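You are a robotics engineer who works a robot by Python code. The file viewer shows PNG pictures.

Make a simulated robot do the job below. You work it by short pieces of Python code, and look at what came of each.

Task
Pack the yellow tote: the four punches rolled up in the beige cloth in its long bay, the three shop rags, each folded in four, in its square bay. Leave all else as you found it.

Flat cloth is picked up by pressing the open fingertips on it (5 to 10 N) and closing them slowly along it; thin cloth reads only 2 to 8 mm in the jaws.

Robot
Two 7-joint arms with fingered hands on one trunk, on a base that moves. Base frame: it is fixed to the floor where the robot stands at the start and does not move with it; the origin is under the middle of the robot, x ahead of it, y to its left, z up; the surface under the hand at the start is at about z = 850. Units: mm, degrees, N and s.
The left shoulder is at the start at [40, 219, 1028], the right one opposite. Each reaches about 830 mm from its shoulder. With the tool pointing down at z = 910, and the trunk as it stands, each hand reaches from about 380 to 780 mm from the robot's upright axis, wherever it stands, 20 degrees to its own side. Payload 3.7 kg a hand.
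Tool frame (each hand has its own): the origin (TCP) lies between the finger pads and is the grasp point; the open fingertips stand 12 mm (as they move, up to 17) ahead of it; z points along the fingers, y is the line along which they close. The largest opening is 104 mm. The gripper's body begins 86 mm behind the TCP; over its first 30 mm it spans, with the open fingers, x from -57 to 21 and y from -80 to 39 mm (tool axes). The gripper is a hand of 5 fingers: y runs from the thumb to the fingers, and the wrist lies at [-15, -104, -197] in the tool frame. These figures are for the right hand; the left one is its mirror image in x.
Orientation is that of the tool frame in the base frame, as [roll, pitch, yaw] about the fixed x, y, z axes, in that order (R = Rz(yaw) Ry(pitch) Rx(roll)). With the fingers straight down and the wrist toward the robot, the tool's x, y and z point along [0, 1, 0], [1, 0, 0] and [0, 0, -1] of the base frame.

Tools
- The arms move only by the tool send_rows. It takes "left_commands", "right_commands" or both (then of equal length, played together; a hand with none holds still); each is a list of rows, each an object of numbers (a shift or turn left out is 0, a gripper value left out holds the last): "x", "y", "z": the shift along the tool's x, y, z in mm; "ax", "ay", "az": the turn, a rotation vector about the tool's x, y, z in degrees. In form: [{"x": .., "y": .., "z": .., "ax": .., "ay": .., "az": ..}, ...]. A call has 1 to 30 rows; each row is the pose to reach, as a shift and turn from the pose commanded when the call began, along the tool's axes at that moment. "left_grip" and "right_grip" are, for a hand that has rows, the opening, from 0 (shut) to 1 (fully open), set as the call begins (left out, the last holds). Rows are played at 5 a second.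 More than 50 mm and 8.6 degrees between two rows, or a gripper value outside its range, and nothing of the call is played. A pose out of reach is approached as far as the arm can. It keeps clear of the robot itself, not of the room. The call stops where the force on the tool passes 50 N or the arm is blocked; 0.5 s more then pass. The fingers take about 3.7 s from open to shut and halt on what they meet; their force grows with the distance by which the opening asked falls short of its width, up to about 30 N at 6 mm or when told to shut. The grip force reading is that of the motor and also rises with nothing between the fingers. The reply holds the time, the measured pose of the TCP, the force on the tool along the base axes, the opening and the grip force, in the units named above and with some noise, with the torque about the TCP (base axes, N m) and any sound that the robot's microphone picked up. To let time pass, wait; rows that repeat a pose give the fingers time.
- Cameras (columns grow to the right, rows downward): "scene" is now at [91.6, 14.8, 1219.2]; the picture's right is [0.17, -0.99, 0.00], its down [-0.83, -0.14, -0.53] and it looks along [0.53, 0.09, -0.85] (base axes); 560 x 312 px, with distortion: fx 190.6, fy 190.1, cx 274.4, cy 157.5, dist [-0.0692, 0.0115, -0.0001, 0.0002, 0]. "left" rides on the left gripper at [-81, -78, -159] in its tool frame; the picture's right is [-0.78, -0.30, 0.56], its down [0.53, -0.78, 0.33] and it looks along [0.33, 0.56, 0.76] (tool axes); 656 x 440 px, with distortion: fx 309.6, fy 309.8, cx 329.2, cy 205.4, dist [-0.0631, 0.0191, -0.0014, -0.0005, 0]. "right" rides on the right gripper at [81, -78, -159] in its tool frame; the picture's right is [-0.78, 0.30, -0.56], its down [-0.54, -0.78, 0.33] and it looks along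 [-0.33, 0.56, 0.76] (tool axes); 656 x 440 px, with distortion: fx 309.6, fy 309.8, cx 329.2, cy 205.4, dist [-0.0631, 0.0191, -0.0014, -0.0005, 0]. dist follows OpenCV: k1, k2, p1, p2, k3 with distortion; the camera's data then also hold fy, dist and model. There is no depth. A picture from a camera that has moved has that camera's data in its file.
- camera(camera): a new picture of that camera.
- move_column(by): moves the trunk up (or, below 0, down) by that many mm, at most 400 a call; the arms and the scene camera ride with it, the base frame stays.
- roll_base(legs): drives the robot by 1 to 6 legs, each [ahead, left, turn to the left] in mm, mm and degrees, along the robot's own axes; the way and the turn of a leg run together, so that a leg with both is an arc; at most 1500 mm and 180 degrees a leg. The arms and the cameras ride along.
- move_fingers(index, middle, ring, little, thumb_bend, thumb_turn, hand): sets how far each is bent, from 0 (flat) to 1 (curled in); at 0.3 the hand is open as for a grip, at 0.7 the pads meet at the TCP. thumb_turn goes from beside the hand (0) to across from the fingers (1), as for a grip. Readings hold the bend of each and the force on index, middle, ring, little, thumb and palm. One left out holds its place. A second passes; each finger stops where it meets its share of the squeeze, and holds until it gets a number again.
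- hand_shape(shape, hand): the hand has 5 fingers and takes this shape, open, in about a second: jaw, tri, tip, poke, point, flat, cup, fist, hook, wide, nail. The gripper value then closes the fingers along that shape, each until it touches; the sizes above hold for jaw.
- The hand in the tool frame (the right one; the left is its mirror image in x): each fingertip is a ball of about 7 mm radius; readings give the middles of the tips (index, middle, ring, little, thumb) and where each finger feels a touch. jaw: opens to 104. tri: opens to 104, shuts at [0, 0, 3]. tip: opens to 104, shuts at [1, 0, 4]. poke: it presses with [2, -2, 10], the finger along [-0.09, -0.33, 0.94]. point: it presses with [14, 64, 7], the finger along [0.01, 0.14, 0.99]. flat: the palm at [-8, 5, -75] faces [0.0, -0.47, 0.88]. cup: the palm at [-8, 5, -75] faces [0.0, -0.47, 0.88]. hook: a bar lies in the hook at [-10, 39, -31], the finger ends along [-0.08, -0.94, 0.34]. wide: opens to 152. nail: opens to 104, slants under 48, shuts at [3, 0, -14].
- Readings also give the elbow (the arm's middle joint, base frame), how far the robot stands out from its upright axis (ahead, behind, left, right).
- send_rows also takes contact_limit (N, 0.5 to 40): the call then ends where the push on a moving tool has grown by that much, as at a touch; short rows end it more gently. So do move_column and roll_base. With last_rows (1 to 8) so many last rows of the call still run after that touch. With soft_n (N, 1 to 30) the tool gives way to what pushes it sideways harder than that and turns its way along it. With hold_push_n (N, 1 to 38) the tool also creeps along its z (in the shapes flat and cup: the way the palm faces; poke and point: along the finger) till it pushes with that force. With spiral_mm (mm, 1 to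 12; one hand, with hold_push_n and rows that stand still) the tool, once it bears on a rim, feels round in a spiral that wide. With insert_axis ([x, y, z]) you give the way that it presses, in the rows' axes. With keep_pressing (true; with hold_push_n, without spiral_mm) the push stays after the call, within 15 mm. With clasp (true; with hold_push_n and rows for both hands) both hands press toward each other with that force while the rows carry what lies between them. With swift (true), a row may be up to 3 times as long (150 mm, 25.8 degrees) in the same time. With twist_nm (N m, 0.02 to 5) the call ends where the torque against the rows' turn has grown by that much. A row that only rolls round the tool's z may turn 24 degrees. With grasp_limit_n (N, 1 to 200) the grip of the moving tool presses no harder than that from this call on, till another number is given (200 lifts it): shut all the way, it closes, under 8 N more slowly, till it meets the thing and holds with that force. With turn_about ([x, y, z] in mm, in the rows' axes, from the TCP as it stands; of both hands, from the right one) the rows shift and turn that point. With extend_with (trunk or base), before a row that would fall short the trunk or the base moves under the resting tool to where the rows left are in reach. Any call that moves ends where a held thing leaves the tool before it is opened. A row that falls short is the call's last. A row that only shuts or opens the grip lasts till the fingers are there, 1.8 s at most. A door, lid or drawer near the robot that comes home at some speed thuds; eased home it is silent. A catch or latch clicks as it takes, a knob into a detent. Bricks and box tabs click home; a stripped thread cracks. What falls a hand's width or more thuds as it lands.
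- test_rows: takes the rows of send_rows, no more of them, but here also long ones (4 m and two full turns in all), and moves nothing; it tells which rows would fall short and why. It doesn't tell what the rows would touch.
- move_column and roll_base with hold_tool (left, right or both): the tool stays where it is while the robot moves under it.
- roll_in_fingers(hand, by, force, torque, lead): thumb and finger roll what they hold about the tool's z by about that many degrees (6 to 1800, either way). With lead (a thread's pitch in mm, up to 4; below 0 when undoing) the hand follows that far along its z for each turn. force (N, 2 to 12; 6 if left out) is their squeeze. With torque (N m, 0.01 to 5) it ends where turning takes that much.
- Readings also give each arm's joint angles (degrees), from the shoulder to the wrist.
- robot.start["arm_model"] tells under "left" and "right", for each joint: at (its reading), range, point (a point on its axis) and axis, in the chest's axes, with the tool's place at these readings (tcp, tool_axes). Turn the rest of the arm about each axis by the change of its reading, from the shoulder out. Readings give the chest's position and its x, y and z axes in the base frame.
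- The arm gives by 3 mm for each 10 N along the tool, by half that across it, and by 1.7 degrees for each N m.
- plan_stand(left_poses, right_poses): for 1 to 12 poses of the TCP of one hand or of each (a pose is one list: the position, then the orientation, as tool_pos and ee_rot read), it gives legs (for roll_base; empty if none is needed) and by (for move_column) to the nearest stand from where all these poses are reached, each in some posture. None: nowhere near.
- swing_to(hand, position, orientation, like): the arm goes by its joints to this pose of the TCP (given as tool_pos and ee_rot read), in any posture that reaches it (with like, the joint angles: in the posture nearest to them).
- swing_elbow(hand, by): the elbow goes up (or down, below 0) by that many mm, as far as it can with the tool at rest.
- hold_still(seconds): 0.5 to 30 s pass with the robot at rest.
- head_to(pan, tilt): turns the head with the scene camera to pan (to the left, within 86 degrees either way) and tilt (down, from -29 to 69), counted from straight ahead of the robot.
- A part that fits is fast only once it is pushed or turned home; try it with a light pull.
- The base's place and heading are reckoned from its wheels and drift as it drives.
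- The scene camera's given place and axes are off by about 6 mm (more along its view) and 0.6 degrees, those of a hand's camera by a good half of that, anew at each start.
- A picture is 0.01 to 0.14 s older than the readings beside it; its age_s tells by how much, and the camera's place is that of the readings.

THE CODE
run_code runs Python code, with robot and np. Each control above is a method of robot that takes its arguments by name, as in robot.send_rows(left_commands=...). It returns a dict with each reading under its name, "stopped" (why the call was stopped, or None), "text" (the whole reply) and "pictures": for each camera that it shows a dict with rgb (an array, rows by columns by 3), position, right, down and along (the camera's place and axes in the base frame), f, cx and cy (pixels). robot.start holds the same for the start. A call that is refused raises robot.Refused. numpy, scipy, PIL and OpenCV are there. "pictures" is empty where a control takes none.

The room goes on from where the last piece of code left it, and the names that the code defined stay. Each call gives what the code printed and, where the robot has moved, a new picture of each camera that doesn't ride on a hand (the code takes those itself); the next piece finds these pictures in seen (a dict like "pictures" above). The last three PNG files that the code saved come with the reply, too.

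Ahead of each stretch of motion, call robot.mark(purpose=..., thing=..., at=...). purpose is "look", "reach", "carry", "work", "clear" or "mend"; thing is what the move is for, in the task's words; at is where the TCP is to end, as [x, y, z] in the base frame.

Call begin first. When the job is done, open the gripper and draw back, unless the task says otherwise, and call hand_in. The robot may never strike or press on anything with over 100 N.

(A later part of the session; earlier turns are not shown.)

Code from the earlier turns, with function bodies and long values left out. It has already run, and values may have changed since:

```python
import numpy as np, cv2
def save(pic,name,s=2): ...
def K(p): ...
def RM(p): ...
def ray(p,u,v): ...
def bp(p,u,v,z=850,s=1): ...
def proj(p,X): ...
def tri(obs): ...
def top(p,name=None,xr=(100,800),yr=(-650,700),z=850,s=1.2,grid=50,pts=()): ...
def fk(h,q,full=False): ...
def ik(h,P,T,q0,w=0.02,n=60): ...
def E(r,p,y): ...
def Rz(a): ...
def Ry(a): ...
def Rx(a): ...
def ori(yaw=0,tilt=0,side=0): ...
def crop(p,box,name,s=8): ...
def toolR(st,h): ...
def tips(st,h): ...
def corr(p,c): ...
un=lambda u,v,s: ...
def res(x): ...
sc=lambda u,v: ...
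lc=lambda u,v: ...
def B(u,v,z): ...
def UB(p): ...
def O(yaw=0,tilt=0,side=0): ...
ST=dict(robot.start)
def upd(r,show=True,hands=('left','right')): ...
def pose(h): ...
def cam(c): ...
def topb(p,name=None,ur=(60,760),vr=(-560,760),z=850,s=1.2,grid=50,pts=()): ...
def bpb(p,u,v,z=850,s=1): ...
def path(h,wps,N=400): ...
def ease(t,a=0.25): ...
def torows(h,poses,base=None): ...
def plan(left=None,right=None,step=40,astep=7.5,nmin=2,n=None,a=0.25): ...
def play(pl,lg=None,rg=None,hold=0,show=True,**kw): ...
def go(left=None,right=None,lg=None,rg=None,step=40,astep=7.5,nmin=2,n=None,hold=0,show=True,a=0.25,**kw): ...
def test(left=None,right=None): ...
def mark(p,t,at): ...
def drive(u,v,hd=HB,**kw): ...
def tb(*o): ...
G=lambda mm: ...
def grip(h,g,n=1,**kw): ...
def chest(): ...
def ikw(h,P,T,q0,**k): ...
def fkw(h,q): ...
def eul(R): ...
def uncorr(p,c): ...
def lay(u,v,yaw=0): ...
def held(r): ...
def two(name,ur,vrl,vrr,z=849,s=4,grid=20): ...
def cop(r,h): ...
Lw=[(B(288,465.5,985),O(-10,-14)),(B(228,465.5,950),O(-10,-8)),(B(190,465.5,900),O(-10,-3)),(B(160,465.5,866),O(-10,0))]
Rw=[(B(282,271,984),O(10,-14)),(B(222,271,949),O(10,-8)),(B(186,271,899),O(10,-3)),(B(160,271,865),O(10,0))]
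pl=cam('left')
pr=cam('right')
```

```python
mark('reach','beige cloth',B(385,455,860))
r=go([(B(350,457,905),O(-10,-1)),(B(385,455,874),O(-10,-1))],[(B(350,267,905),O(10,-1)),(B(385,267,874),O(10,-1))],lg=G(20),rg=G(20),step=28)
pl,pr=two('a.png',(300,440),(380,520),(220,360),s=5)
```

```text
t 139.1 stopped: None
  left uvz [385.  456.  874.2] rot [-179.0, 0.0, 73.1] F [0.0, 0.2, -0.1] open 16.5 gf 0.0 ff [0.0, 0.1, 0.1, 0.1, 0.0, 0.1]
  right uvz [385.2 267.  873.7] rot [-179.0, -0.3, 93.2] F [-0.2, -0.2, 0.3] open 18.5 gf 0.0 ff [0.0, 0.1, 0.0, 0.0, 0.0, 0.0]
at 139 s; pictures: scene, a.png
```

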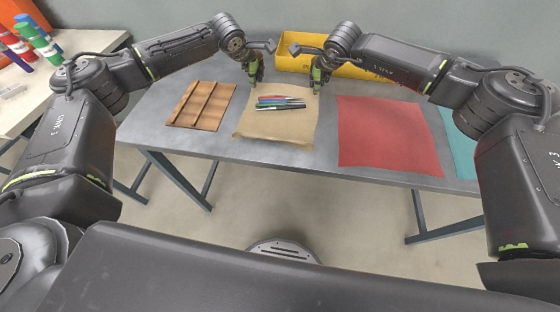

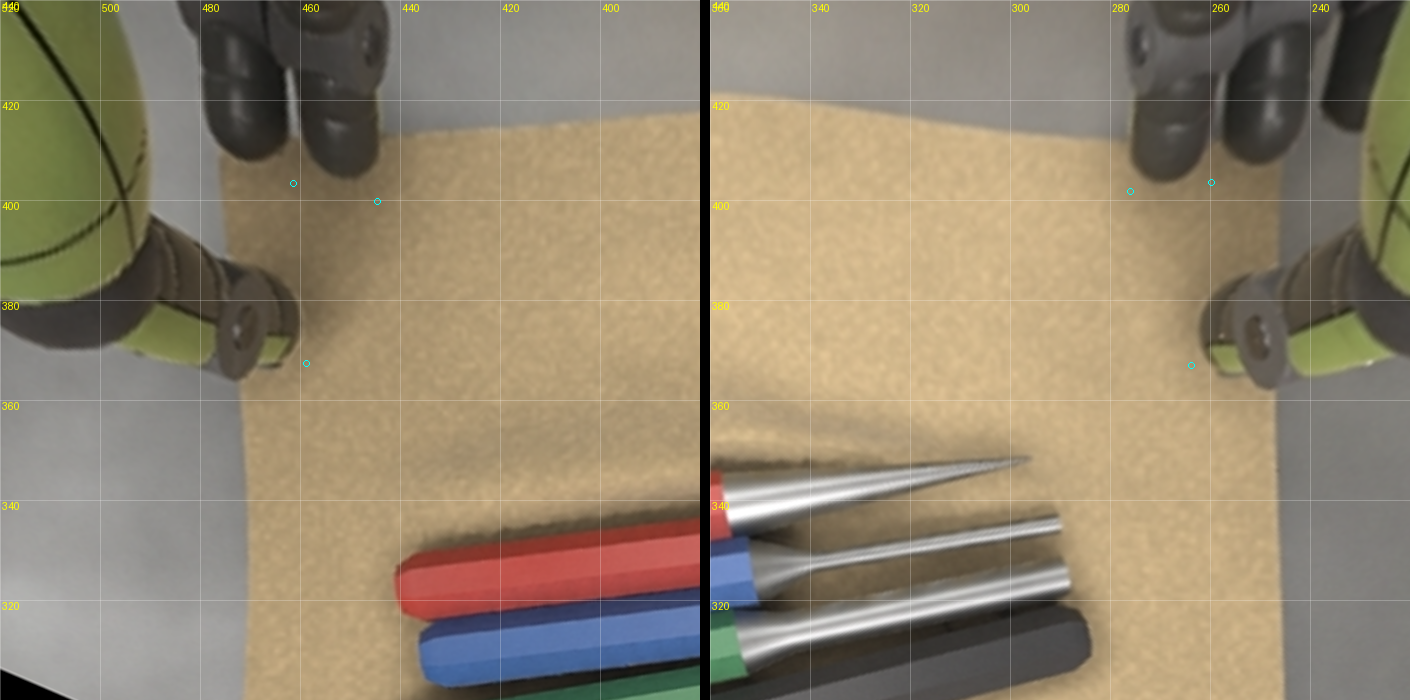

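```python
def pinch(hs=('left','right'),dy=0,f=7,n=8,glim=25,npress=6):
    r=upd(robot.send_rows(**{h+'_commands':[{'x':0}]*npress for h in hs},hold_push_n=f),hands=hs); print('  press',[cop(r,h) for h in hs])
    a={}
    for h in hs:
        d=dy[h] if isinstance(dy,dict) else dy; m=max(1,int(round(abs(d)/2.8)))
        a[h+'_commands']=[{'y':float(d*min(1,(i+1)/m))} for i in range(max(n,m+4))]; a[h+'_grip']=0
    r=upd(robot.send_rows(**a,hold_push_n=f,grasp_limit_n=glim),hands=hs); print('  shut',[cop(r,h) for h in hs])
    for h in hs: print('  ',h,[r[h+'_fingertips'][i] for i in (0,1,4)])
    return r
r=go([(B(390,458,863),O(-10,-1))],[(B(390,266,862.5),O(10,-1))],n=3)
r=pinch(dy=-10)
pl=cam('left'); pr=cam('right'); save(pl,'l.png'); save(pr,'r.png')
```

```text
t 140.2 stopped: None
  left uvz [390.2 457.9 862.8] rot [-179.0, 0.1, 73.6] F [-0.1, -0.2, -0.1] open 16.5 gf 0.1 ff [0.1, 0.1, 0.0, 0.0, 0.1, 0.1]
  right uvz [389.8 266.2 862.9] rot [-178.9, 0.1, 93.2] F [-0.1, -0.2, 0.2] open 18.5 gf 0.0 ff [0.0, 0.0, 0.1, 0.0, 0.0, 0.0]
t 141.9 stopped: None
  left uvz [391.  456.8 858.2] rot [-179.5, 0.3, 73.6] F [0.7, -0.3, 4.4] open 21.6 gf 9.2 ff [0.0, 0.0, 0.0, 0.1, 0.0, 0.0]
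  right uvz [390.1 266.4 858.9] rot [-179.1, 0.1, 93.2] F [-1.0, -0.8, 7.5] open 20.2 gf 0.0 ff [0.0, 0.0, 0.0, 0.1, 0.0, 0.1]
  press ['F 4.4 cop x -8 y 20', 'F 7.5 cop x 0 y -5']
t 144.4 stopped: None
  left uvz [380.4 457.4 858.6] rot [-179.3, 0.2, 73.5] F [0.3, -1.8, 5.8] open 0.0 gf 24.3 ff [0.0, 0.0, 0.0, 0.0, 0.0, 0.0]
  right uvz [379.7 266.4 859.5] rot [-179.2, 0.1, 93.4] F [-0.3, 2.2, 6.6] open 0.0 gf 25.0 ff [0.0, 0.0, 0.1, 0.0, 0.1, 0.1]
  shut ['F 5.8 cop x 10 y 0', 'F 6.6 cop x -5 y 2']
   left [[-9.1, -0.5, 2.7], [9.6, 0.2, 2.7], [-0.8, 2.8, 1.7]]
   right [[6.3, -2.1, 3.3], [-13.4, 3.2, 4.4], [-1.5, -4.5, 3.1]]
at 145 s; pictures: scene, l.png, r.png
```

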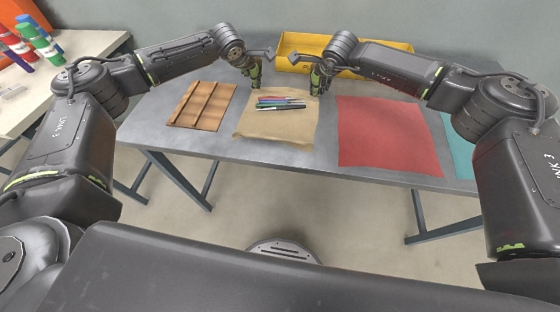

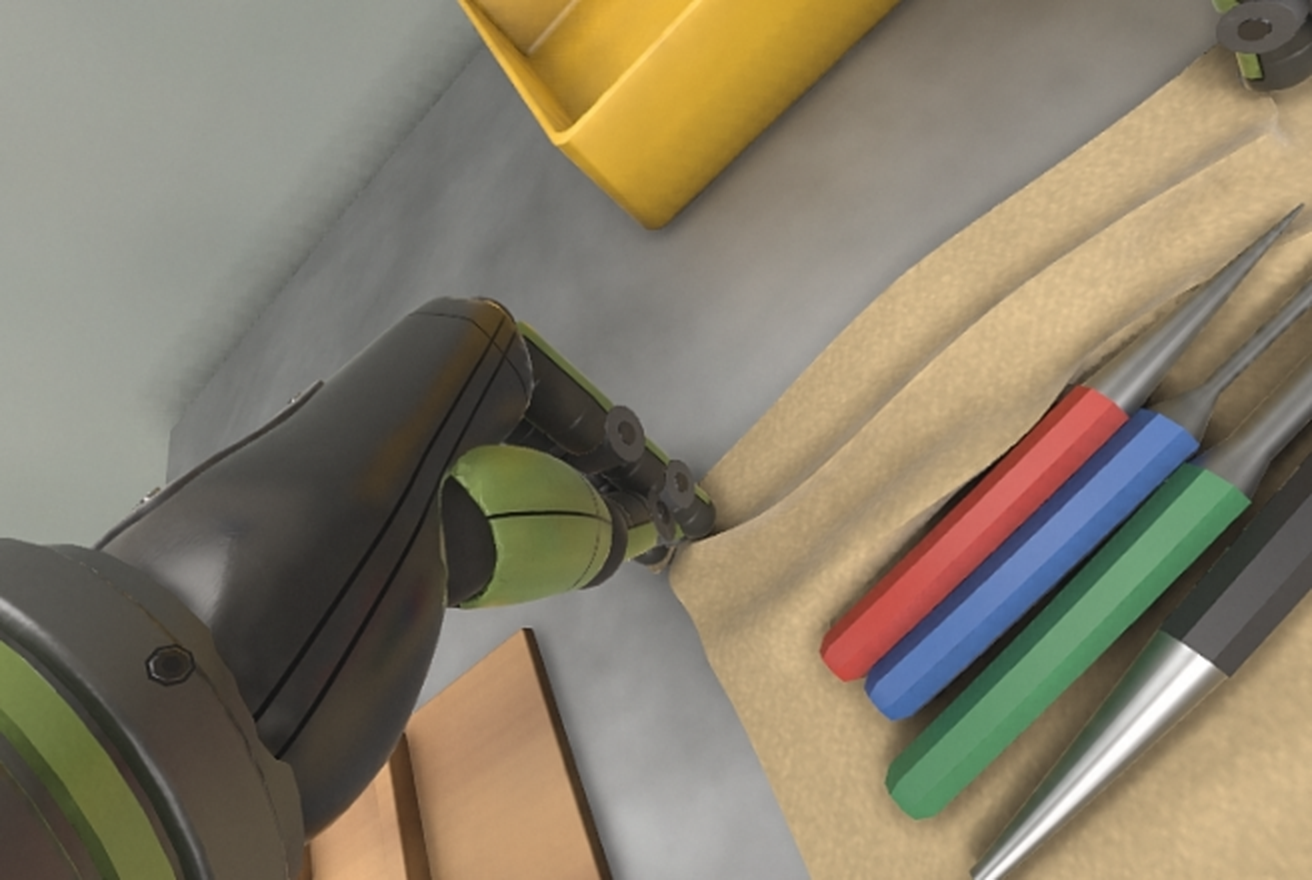

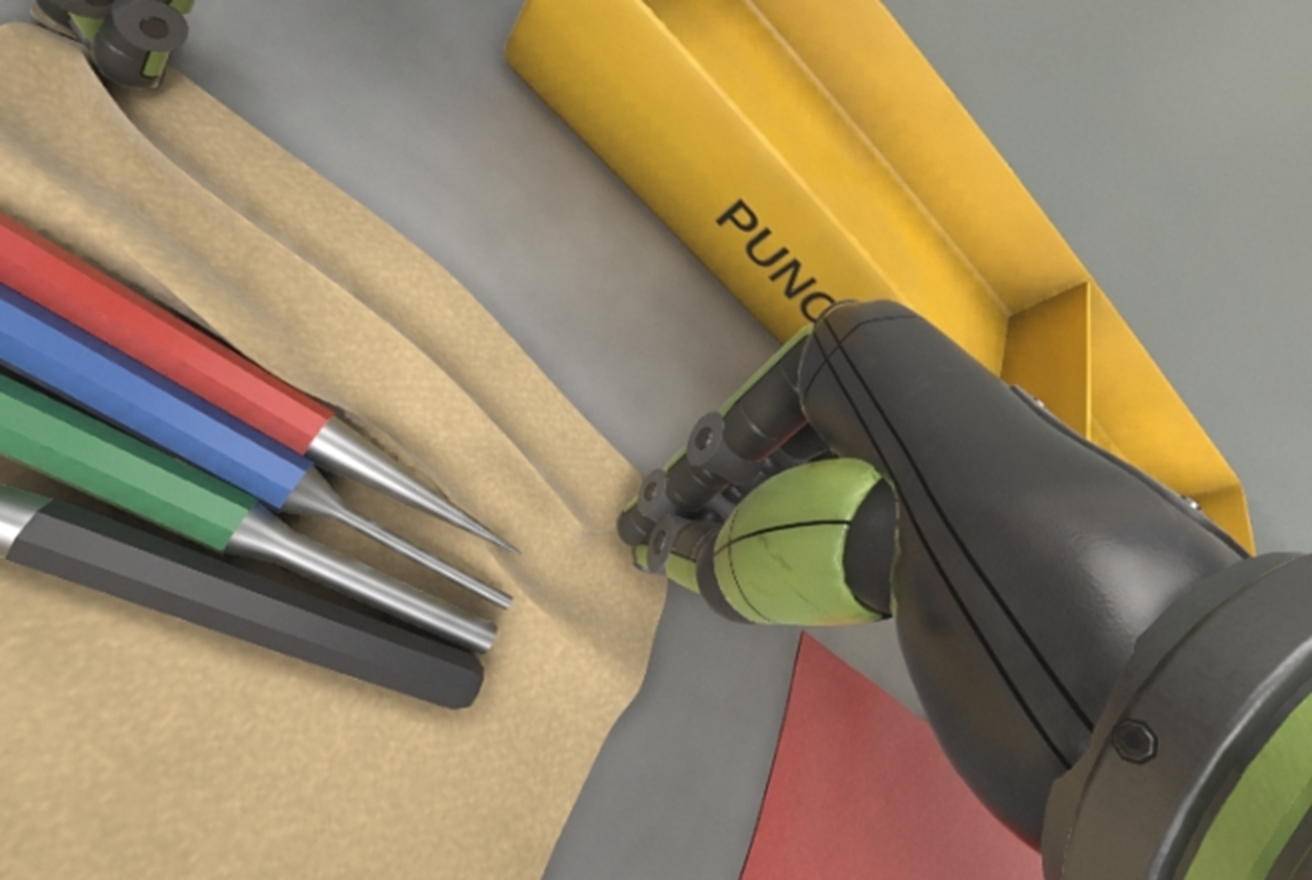

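```python
mark('work','beige cloth',B(372,457,878))
r=go([(B(373,457,878),O(-10,0))],[(B(373,266.5,878),O(10,0))],n=4)
pl=cam('left'); pr=cam('right'); crop(pl,(260,190,460,360),'a.png',6); crop(pr,(210,190,410,360),'b.png',6); save(pr,'r.png')
```

```text
t 146.0 stopped: None
  left uvz [372.8 458.7 873.6] rot [-179.4, 0.0, 73.6] F [-0.1, 0.0, -0.3] open 0.0 gf 16.8 ff [0.0, 0.0, 0.2, 0.0, 0.0, 0.0]
  right uvz [373.5 264.3 873.5] rot [-179.6, 0.2, 93.4] F [-0.2, -0.4, -0.1] open 0.0 gf 25.6 ff [0.0, 0.1, 0.0, 0.0, 0.1, 0.1]
at 147 s; pictures: scene, a.png, b.png, r.png
```

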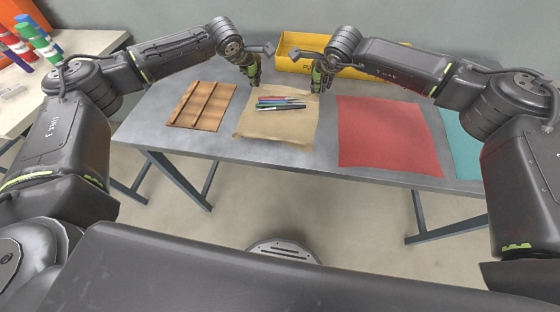

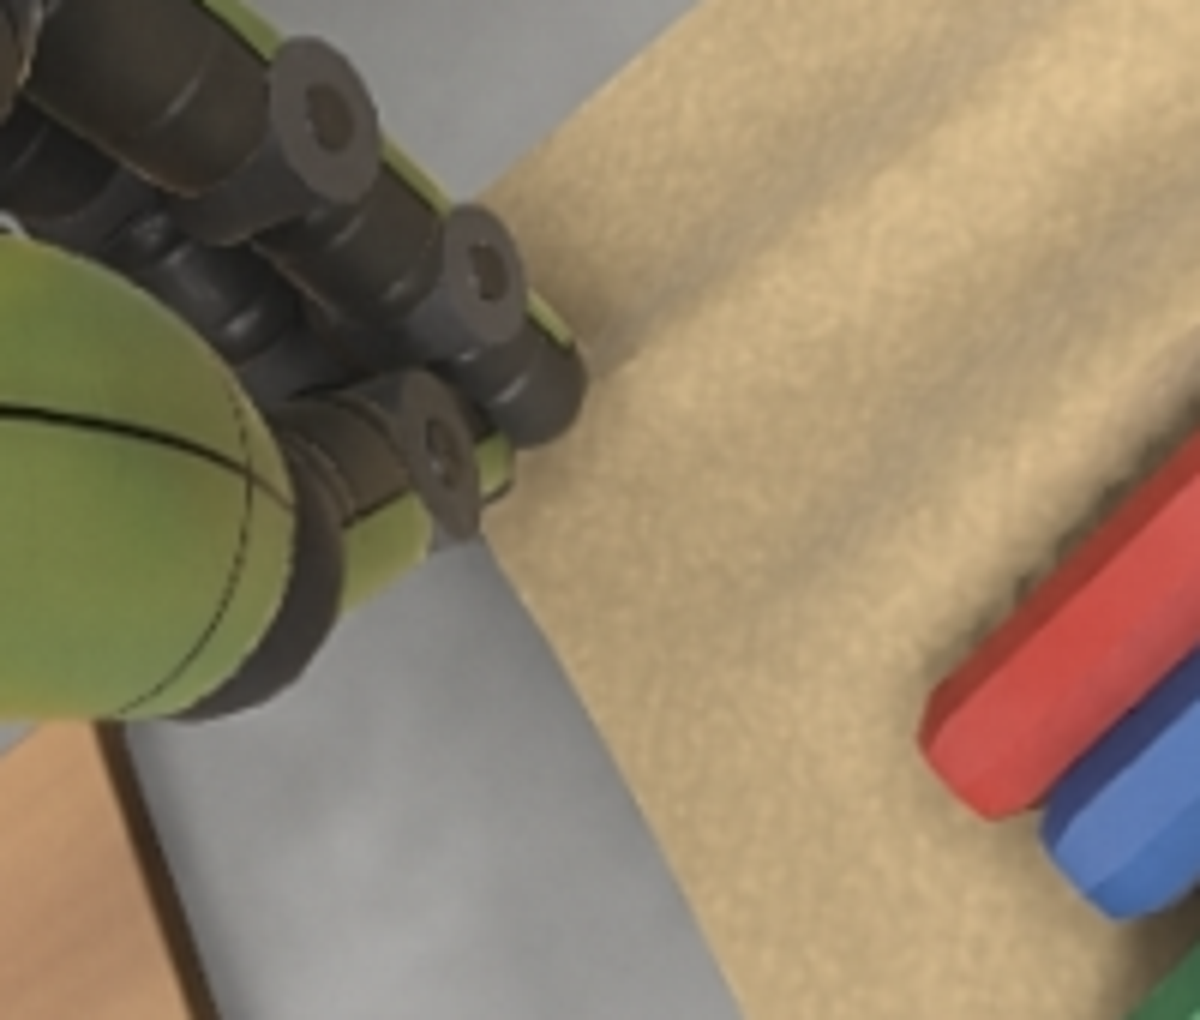

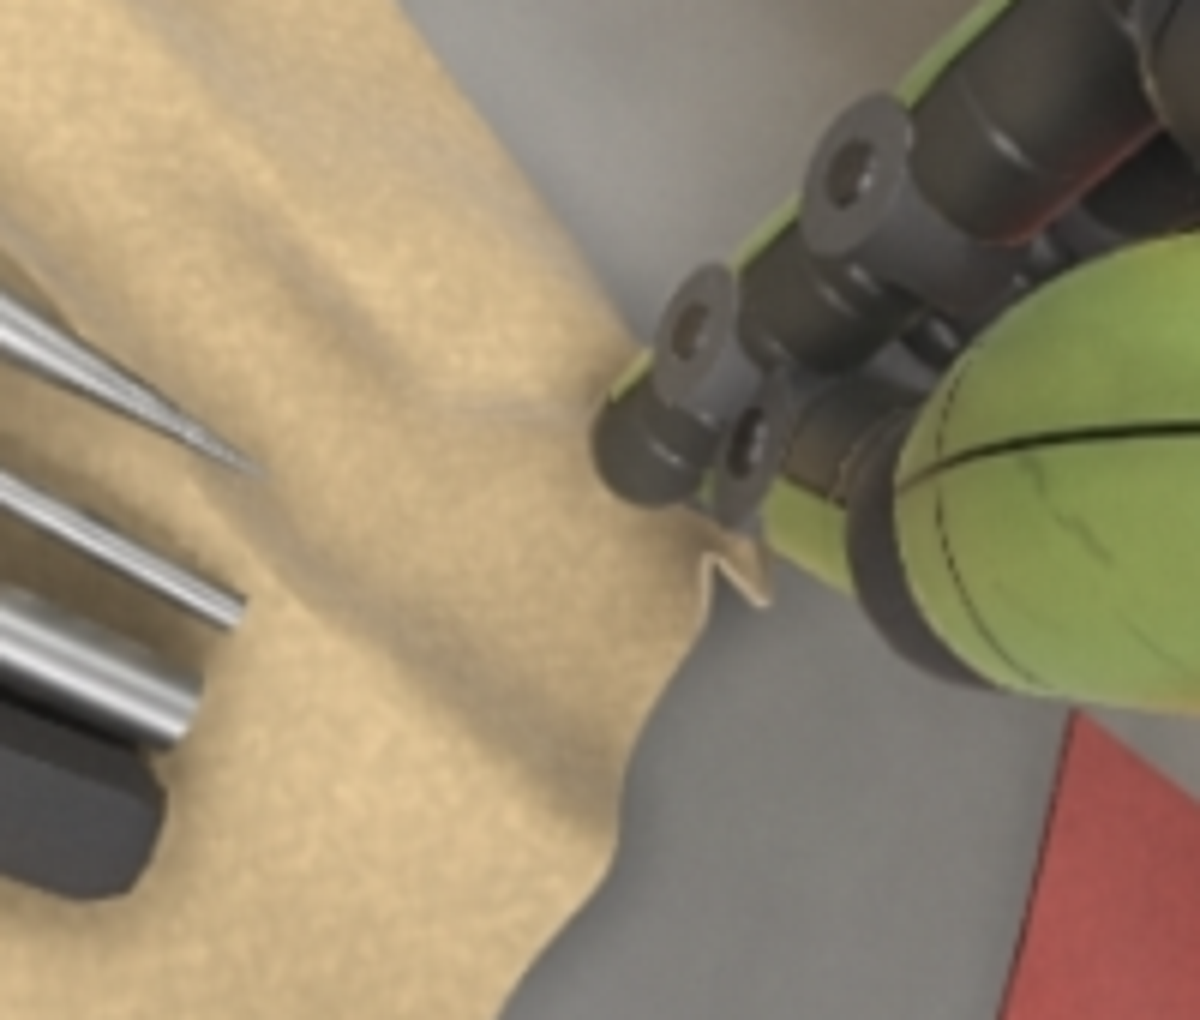

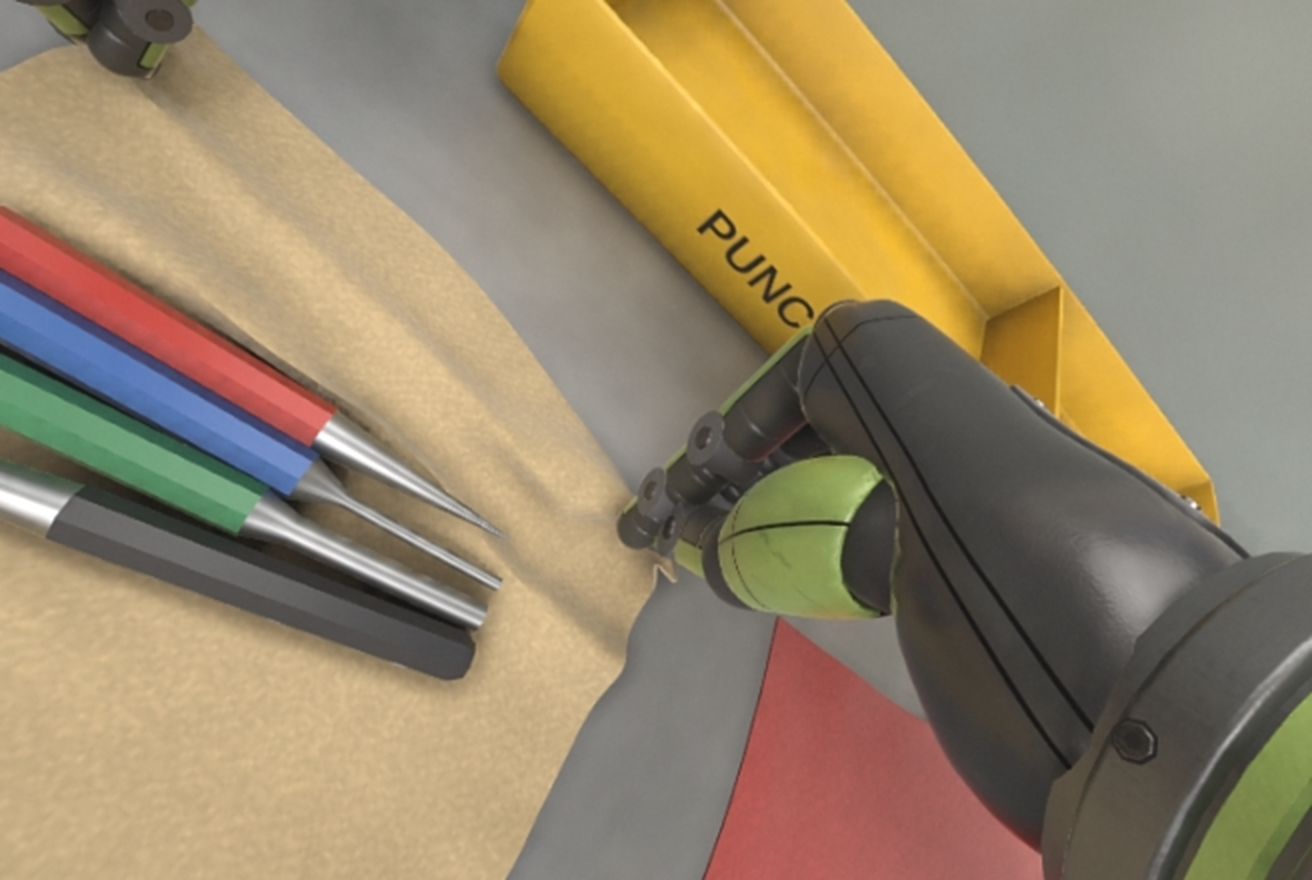

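```python
mark('mend','beige cloth',B(380,455,860))
r=go([(B(380,455,876),O(-10,0))],[(B(380,267,876),O(10,-0.5))],lg=G(35),rg=G(35),n=3,hold=4)
print(r['left_fingertips'],r['right_fingertips'])
pl,pr=two('a.png',(300,440),(380,520),(220,360),s=5)
```

```text
t 148.1 stopped: None
  left uvz [380.2 455.1 876. ] rot [179.8, -0.2, 73.1] F [-0.2, 0.0, -0.2] open 33.6 gf 0.1 ff [0.1, 0.1, 0.1, 0.0, 0.1, 0.0]
  right uvz [379.3 267.  876.1] rot [-179.6, -0.2, 93.4] F [-0.3, -0.3, 0.1] open 35.0 gf 0.0 ff [0.0, 0.0, 0.1, 0.1, 0.0, 0.0]
[[-9.6, 24.8, 5.5], [9.0, 24.7, 5.1], [25.5, -6.8, -55.7], [36.2, -8.7, -61.6], [0.2, -26.5, 3.8]] [[6.6, 23.3, 4.0], [-11.2, 25.2, 3.7], [-27.0, 25.1, -0.5], [-43.1, 26.2, -11.6], [-0.4, -25.3, 2.7]]
at 148 s; pictures: scene, a.png
```

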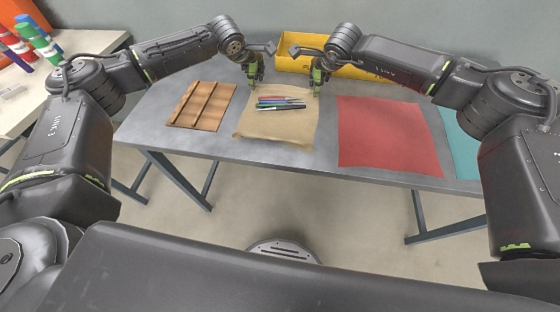

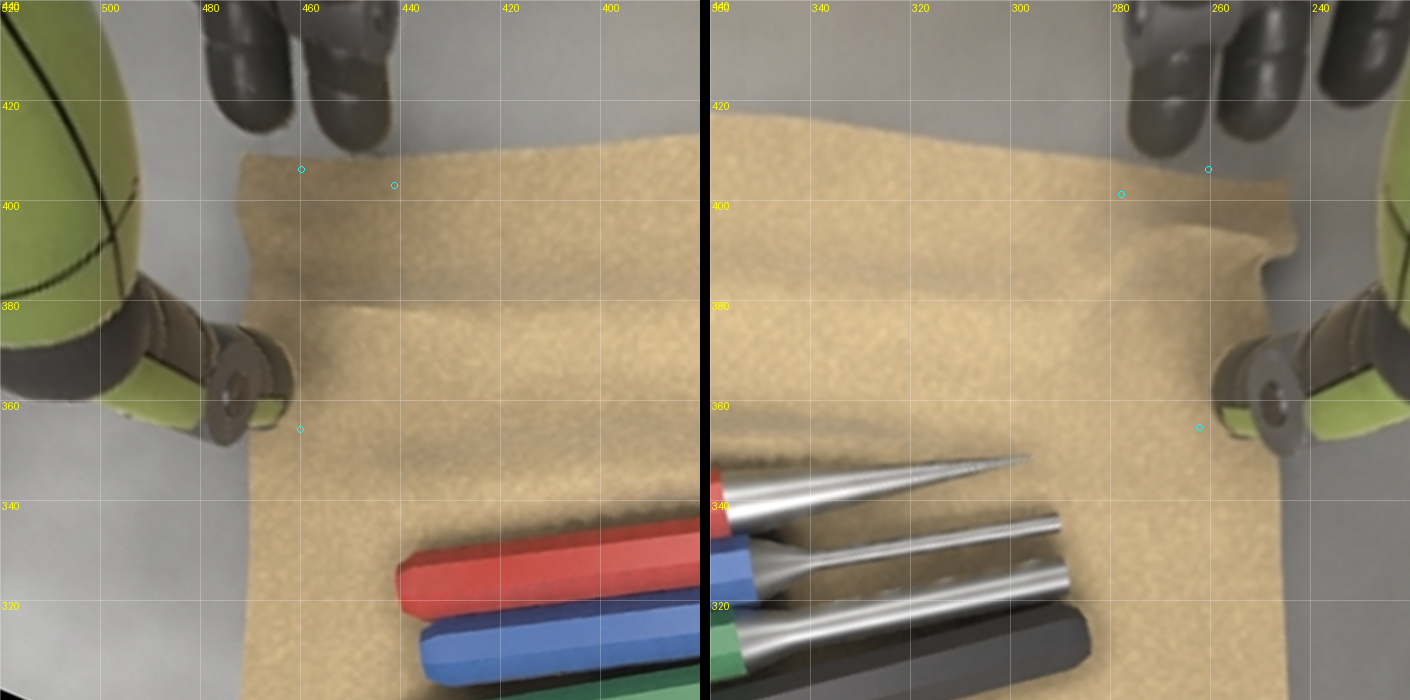

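```python
def copy_(r,h):
    F=np.array(r[h+'_contact_force'])-F0[h][0]; Mo=(np.array(r[h+'_moment'])-F0[h][1])*1000; R=toolR(r,h); f=R.T@F; m=R.T@Mo
    return -f[2],(m[0]+10*f[1])/min(f[2],-0.5)
F0={}; ZOFF={'left':0,'right':0}
def pose(h):
    R=toolR(ST,h); return np.array(ST[h+'_tool_pos'],float),R
_torows=torows
def torows(h,poses,base=None):
    if base is None and ZOFF[h]:
        P,R=pose(h); base=(P+R[:,2]*ZOFF[h],R)
    return _torows(h,poses,base)
_play=play
def play(pl,*a,**k):
    r=_play(pl,*a,**k)
    for h in pl: ZOFF[h]=0
    return r
def press(hs,f=7,npress=6,tol=0.5):
    for h in hs: F0[h]=(np.array(ST[h+'_contact_force']),np.array(ST[h+'_moment']))
    r=upd(robot.send_rows(**{h+'_commands':[{'x':0}]*npress for h in hs},hold_push_n=f),False)
    for it in range(4):
        c={h:copy_(r,h) for h in hs}; half={h:ST[h+'_opening']/2+7 for h in hs}
        print('  press',{h:(round(c[h][0],1),round(c[h][1]),UB(r[h+'_tool_pos']).tolist()) for h in hs})
        if it==3 or all(abs(c[h][1])<tol*half[h] and c[h][0]>0.55*f for h in hs): break
        a={h:(0 if abs(c[h][1])<0.3*half[h] else -np.clip(c[h][1]/half[h],-1,1)*36/half[h]) for h in hs}
        r=upd(robot.send_rows(**{h+'_commands':[{'ax':float(a[h])}]*4 for h in hs},hold_push_n=f),False)
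    return r
def shut(hs,dy=0,f=7,glim=25):
    a={}; op=max(ST[h+'_opening'] for h in hs); m=max(1,int(round(op/5.6)))
    for h in hs:
        d=dy[h] if isinstance(dy,dict) else dy
        a[h+'_commands']=[{'y':float(d*min(1,(i+1)/m))} for i in range(m+4)]; a[h+'_grip']=0
    r=upd(robot.send_rows(**a,hold_push_n=f,grasp_limit_n=glim),hands=hs)
    for h in hs: print('  ',h,[r[h+'_fingertips'][i] for i in (0,1,4)]); ZOFF[h]=4
    return r
mark('reach','beige cloth',B(378,456,860))
r=go([(B(378,456,863),O(-10,0.3))],[(B(374.5,266,862.5),O(10,-0.7))],n=3)
r=press(('left','right'))
r=shut(('left','right'),dy=-15)
pl=cam('left'); pr=cam('right'); save(pl,'l.png'); save(pr,'r.png')
```

```text
t 149.2 stopped: None
  left uvz [378.1 455.4 862.8] rot [179.8, -0.2, 73.1] F [-0.1, 0.1, 0.0] open 33.6 gf 0.1 ff [0.1, 0.0, 0.0, 0.0, 0.1, 0.0]
  right uvz [375.3 265.9 862.1] rot [-179.5, -0.2, 93.0] F [-0.4, -0.4, 0.3] open 35.0 gf 0.0 ff [0.1, 0.0, 0.0, 0.0, 0.0, 0.0]
  press {'left': (np.float64(5.5), 4, [378.5, 455.9, 858.8]), 'right': (np.float64(7.2), 1, [375.7, 266.2, 858.5])}
t 153.6 stopped: None
  left uvz [363.5 457.3 859. ] rot [179.3, 0.1, 73.0] F [0.4, -0.9, 6.8] open 0.0 gf 25.0 ff [0.0, 0.0, 0.0, 0.1, 0.1, 0.0]
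  right uvz [359.7 265.5 859.8] rot [-179.6, -0.2, 93.2] F [0.0, 1.4, 7.0] open 0.0 gf 25.7 ff [0.0, 0.0, 0.0, 0.0, 0.0, 0.0]
   left [[-11.7, 6.8, 4.7], [7.1, 2.1, 1.7], [-4.7, 0.5, -0.3]]
   right [[5.8, 4.7, 4.6], [-11.1, 5.0, 3.8], [-0.9, -6.2, 3.8]]
at 154 s; pictures: scene, l.png, r.png
```

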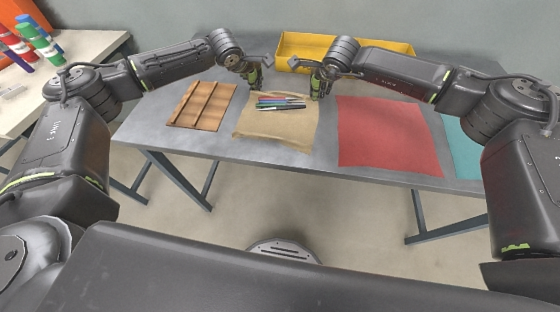

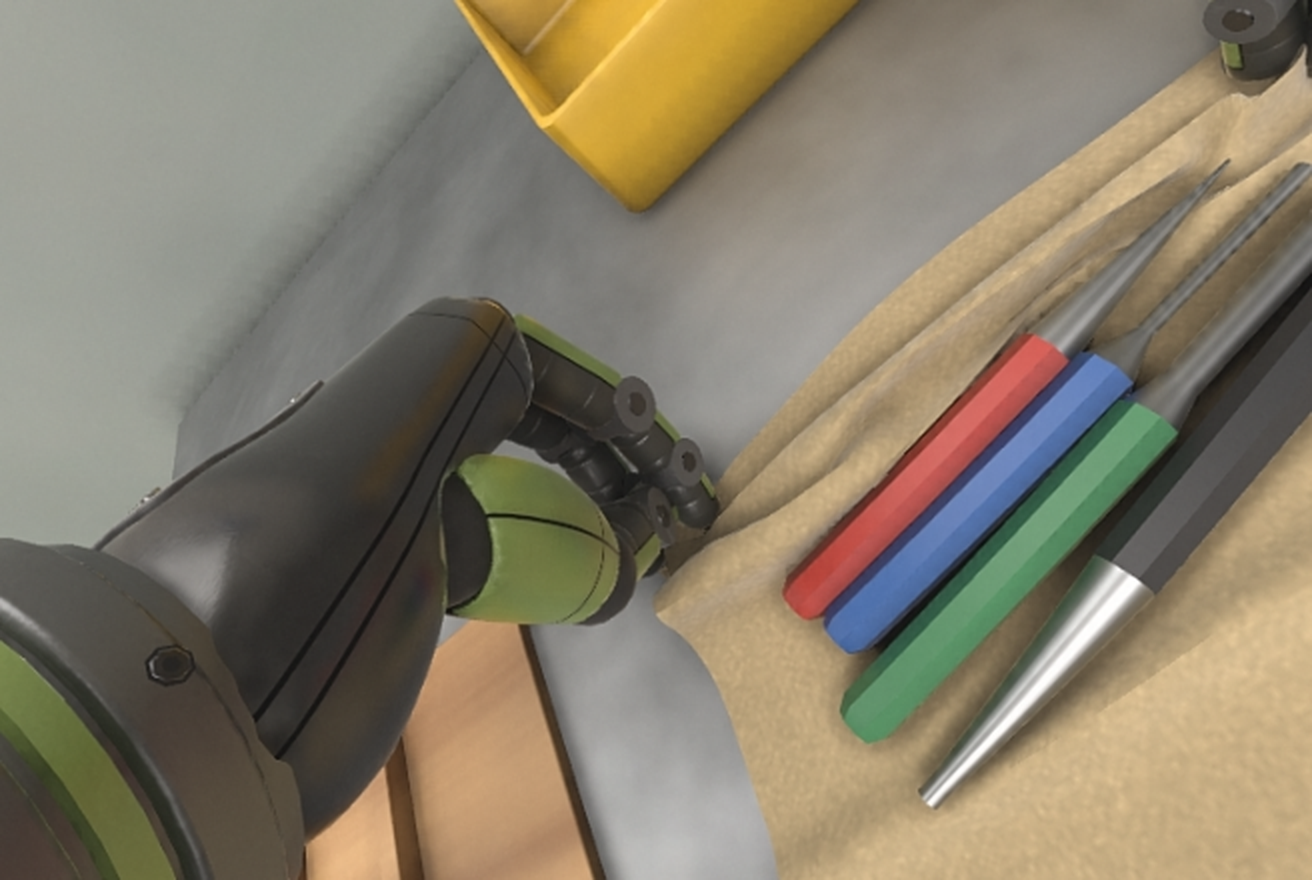

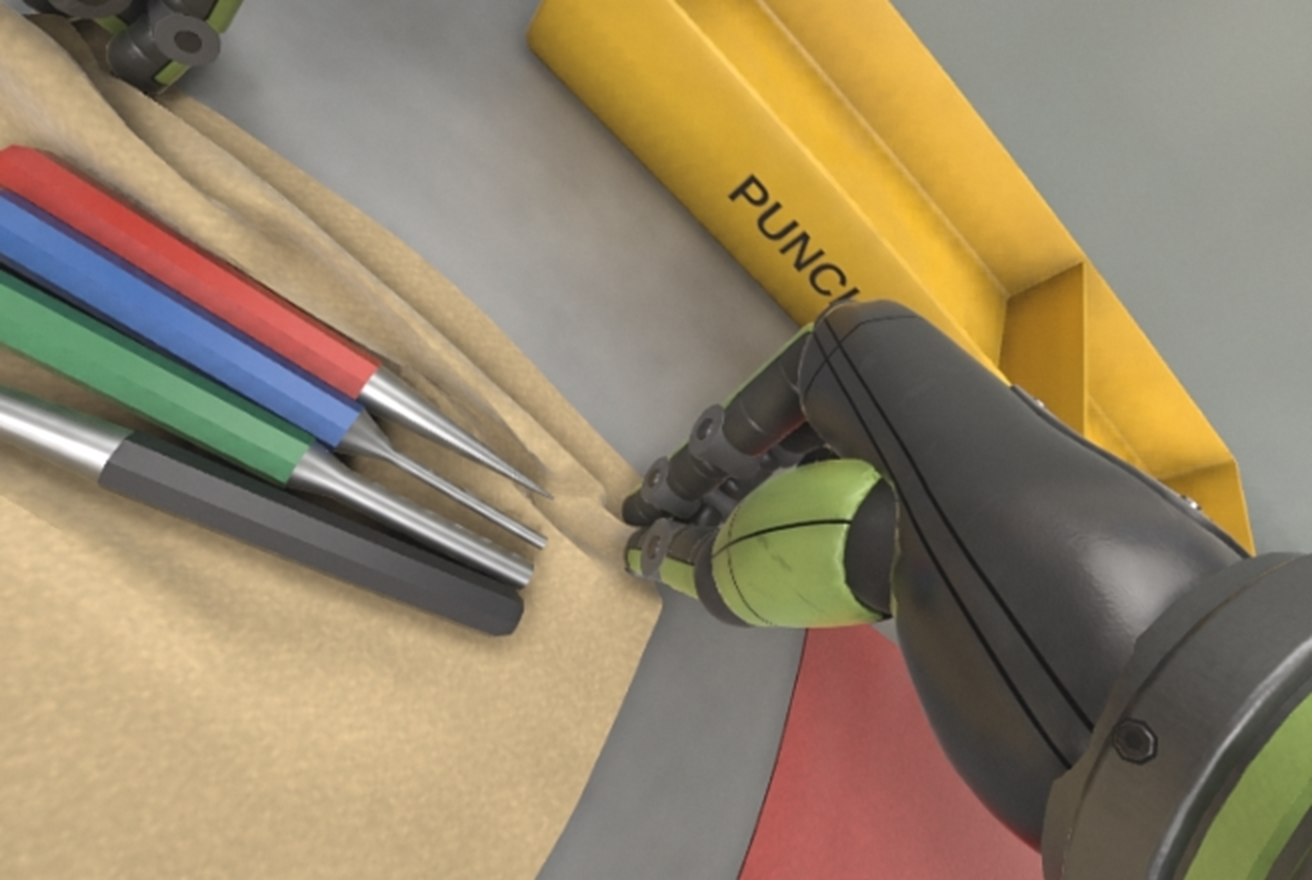

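```python
mark('mend','beige cloth',B(372,457,860))
r=go([(B(368,458,884),O(-10,0))],lg=G(35),n=4)
r=upd(robot.hand_shape(shape='jaw',hand='left'),hands=('left',))
r=go([(B(372,455,878),O(-10,0))],lg=G(36),n=3,hold=10); print(r['left_fingertips'])
pl,pr=two('a.png',(300,440),(380,520),(220,360),s=5); save(pr,'r.png')
```

```text
t 155.1 stopped: None
  left uvz [367.2 459.5 882.3] rot [-179.7, 0.0, 73.6] F [-0.2, 0.0, -0.3] open 33.6 gf 0.1 ff [0.1, 0.1, 0.0, 0.0, 0.0, 0.0]
t 156.0 stopped: None
  left uvz [367.3 459.5 882.1] rot [-179.7, 0.0, 73.6] F [-0.1, 0.1, -0.2] open 93.5 gf 0.0 ff [0.0, 0.1, 0.1, 0.0, 0.1, 0.0]
t 159.1 stopped: None
  left uvz [372.2 454.9 878.7] rot [179.9, 0.0, 73.2] F [-0.2, 0.1, 0.0] open 33.9 gf 0.1 ff [0.0, 0.0, 0.0, 0.0, 0.0, 0.0]
[[-5.7, 24.8, 4.5], [11.4, 25.6, 3.6], [27.2, 24.6, -0.1], [42.0, 28.1, -12.2], [0.3, -24.8, 2.9]]
at 159 s; pictures: scene, a.png, r.png
```

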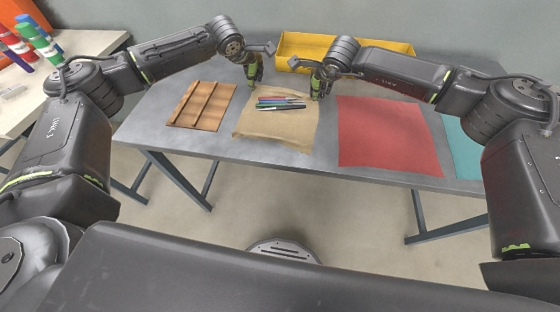

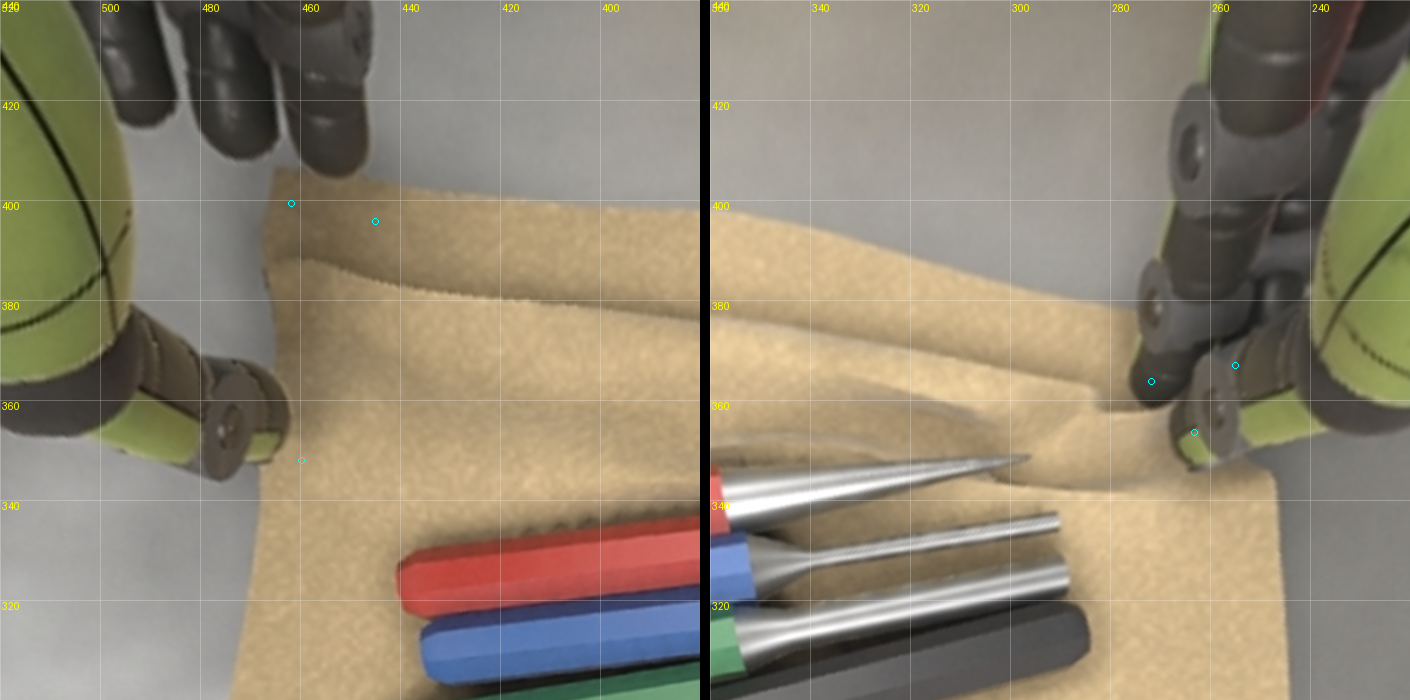

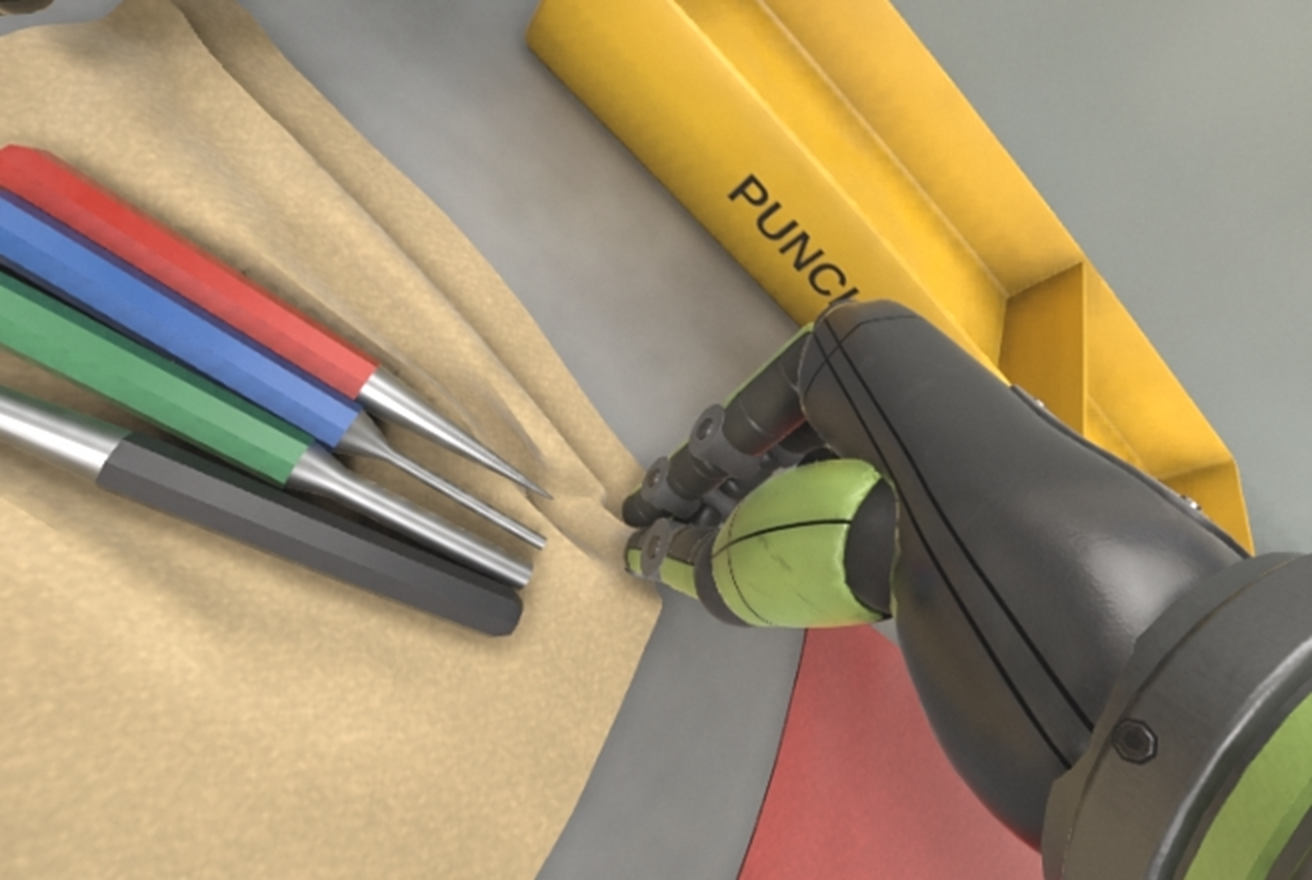

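```python
mark('reach','beige cloth',B(373,452,860))
r=go([(B(373,452,863),O(-10,1.2))],n=3)
r=press(('left',),f=8,tol=0.7)
r=shut(('left',),dy=-12,f=8)
pl=cam('left'); pr=cam('right'); save(pl,'l.png'); save(pr,'r.png')
```

```text
t 160.1 stopped: None
  left uvz [373.  451.6 862.9] rot [179.0, -0.2, 73.2] F [-0.1, 0.0, 0.1] open 33.9 gf 0.1 ff [0.1, 0.0, 0.0, 0.0, 0.0, 0.1]
  press {'left': (np.float64(7.8), -25, [373.4, 451.3, 859.6])}
  press {'left': (np.float64(8.4), 11, [374.1, 451.0, 859.5])}
t 165.3 stopped: None
  left uvz [361.4 452.2 860.1] rot [179.8, -0.1, 73.1] F [-0.7, -1.0, 8.8] open 0.0 gf 24.8 ff [0.0, 0.0, 0.0, 0.1, 0.0, 0.0]
   left [[-4.7, 5.4, 4.6], [10.9, 2.3, 3.9], [0.0, -9.6, 4.4]]
at 166 s; pictures: scene, l.png, r.png
```

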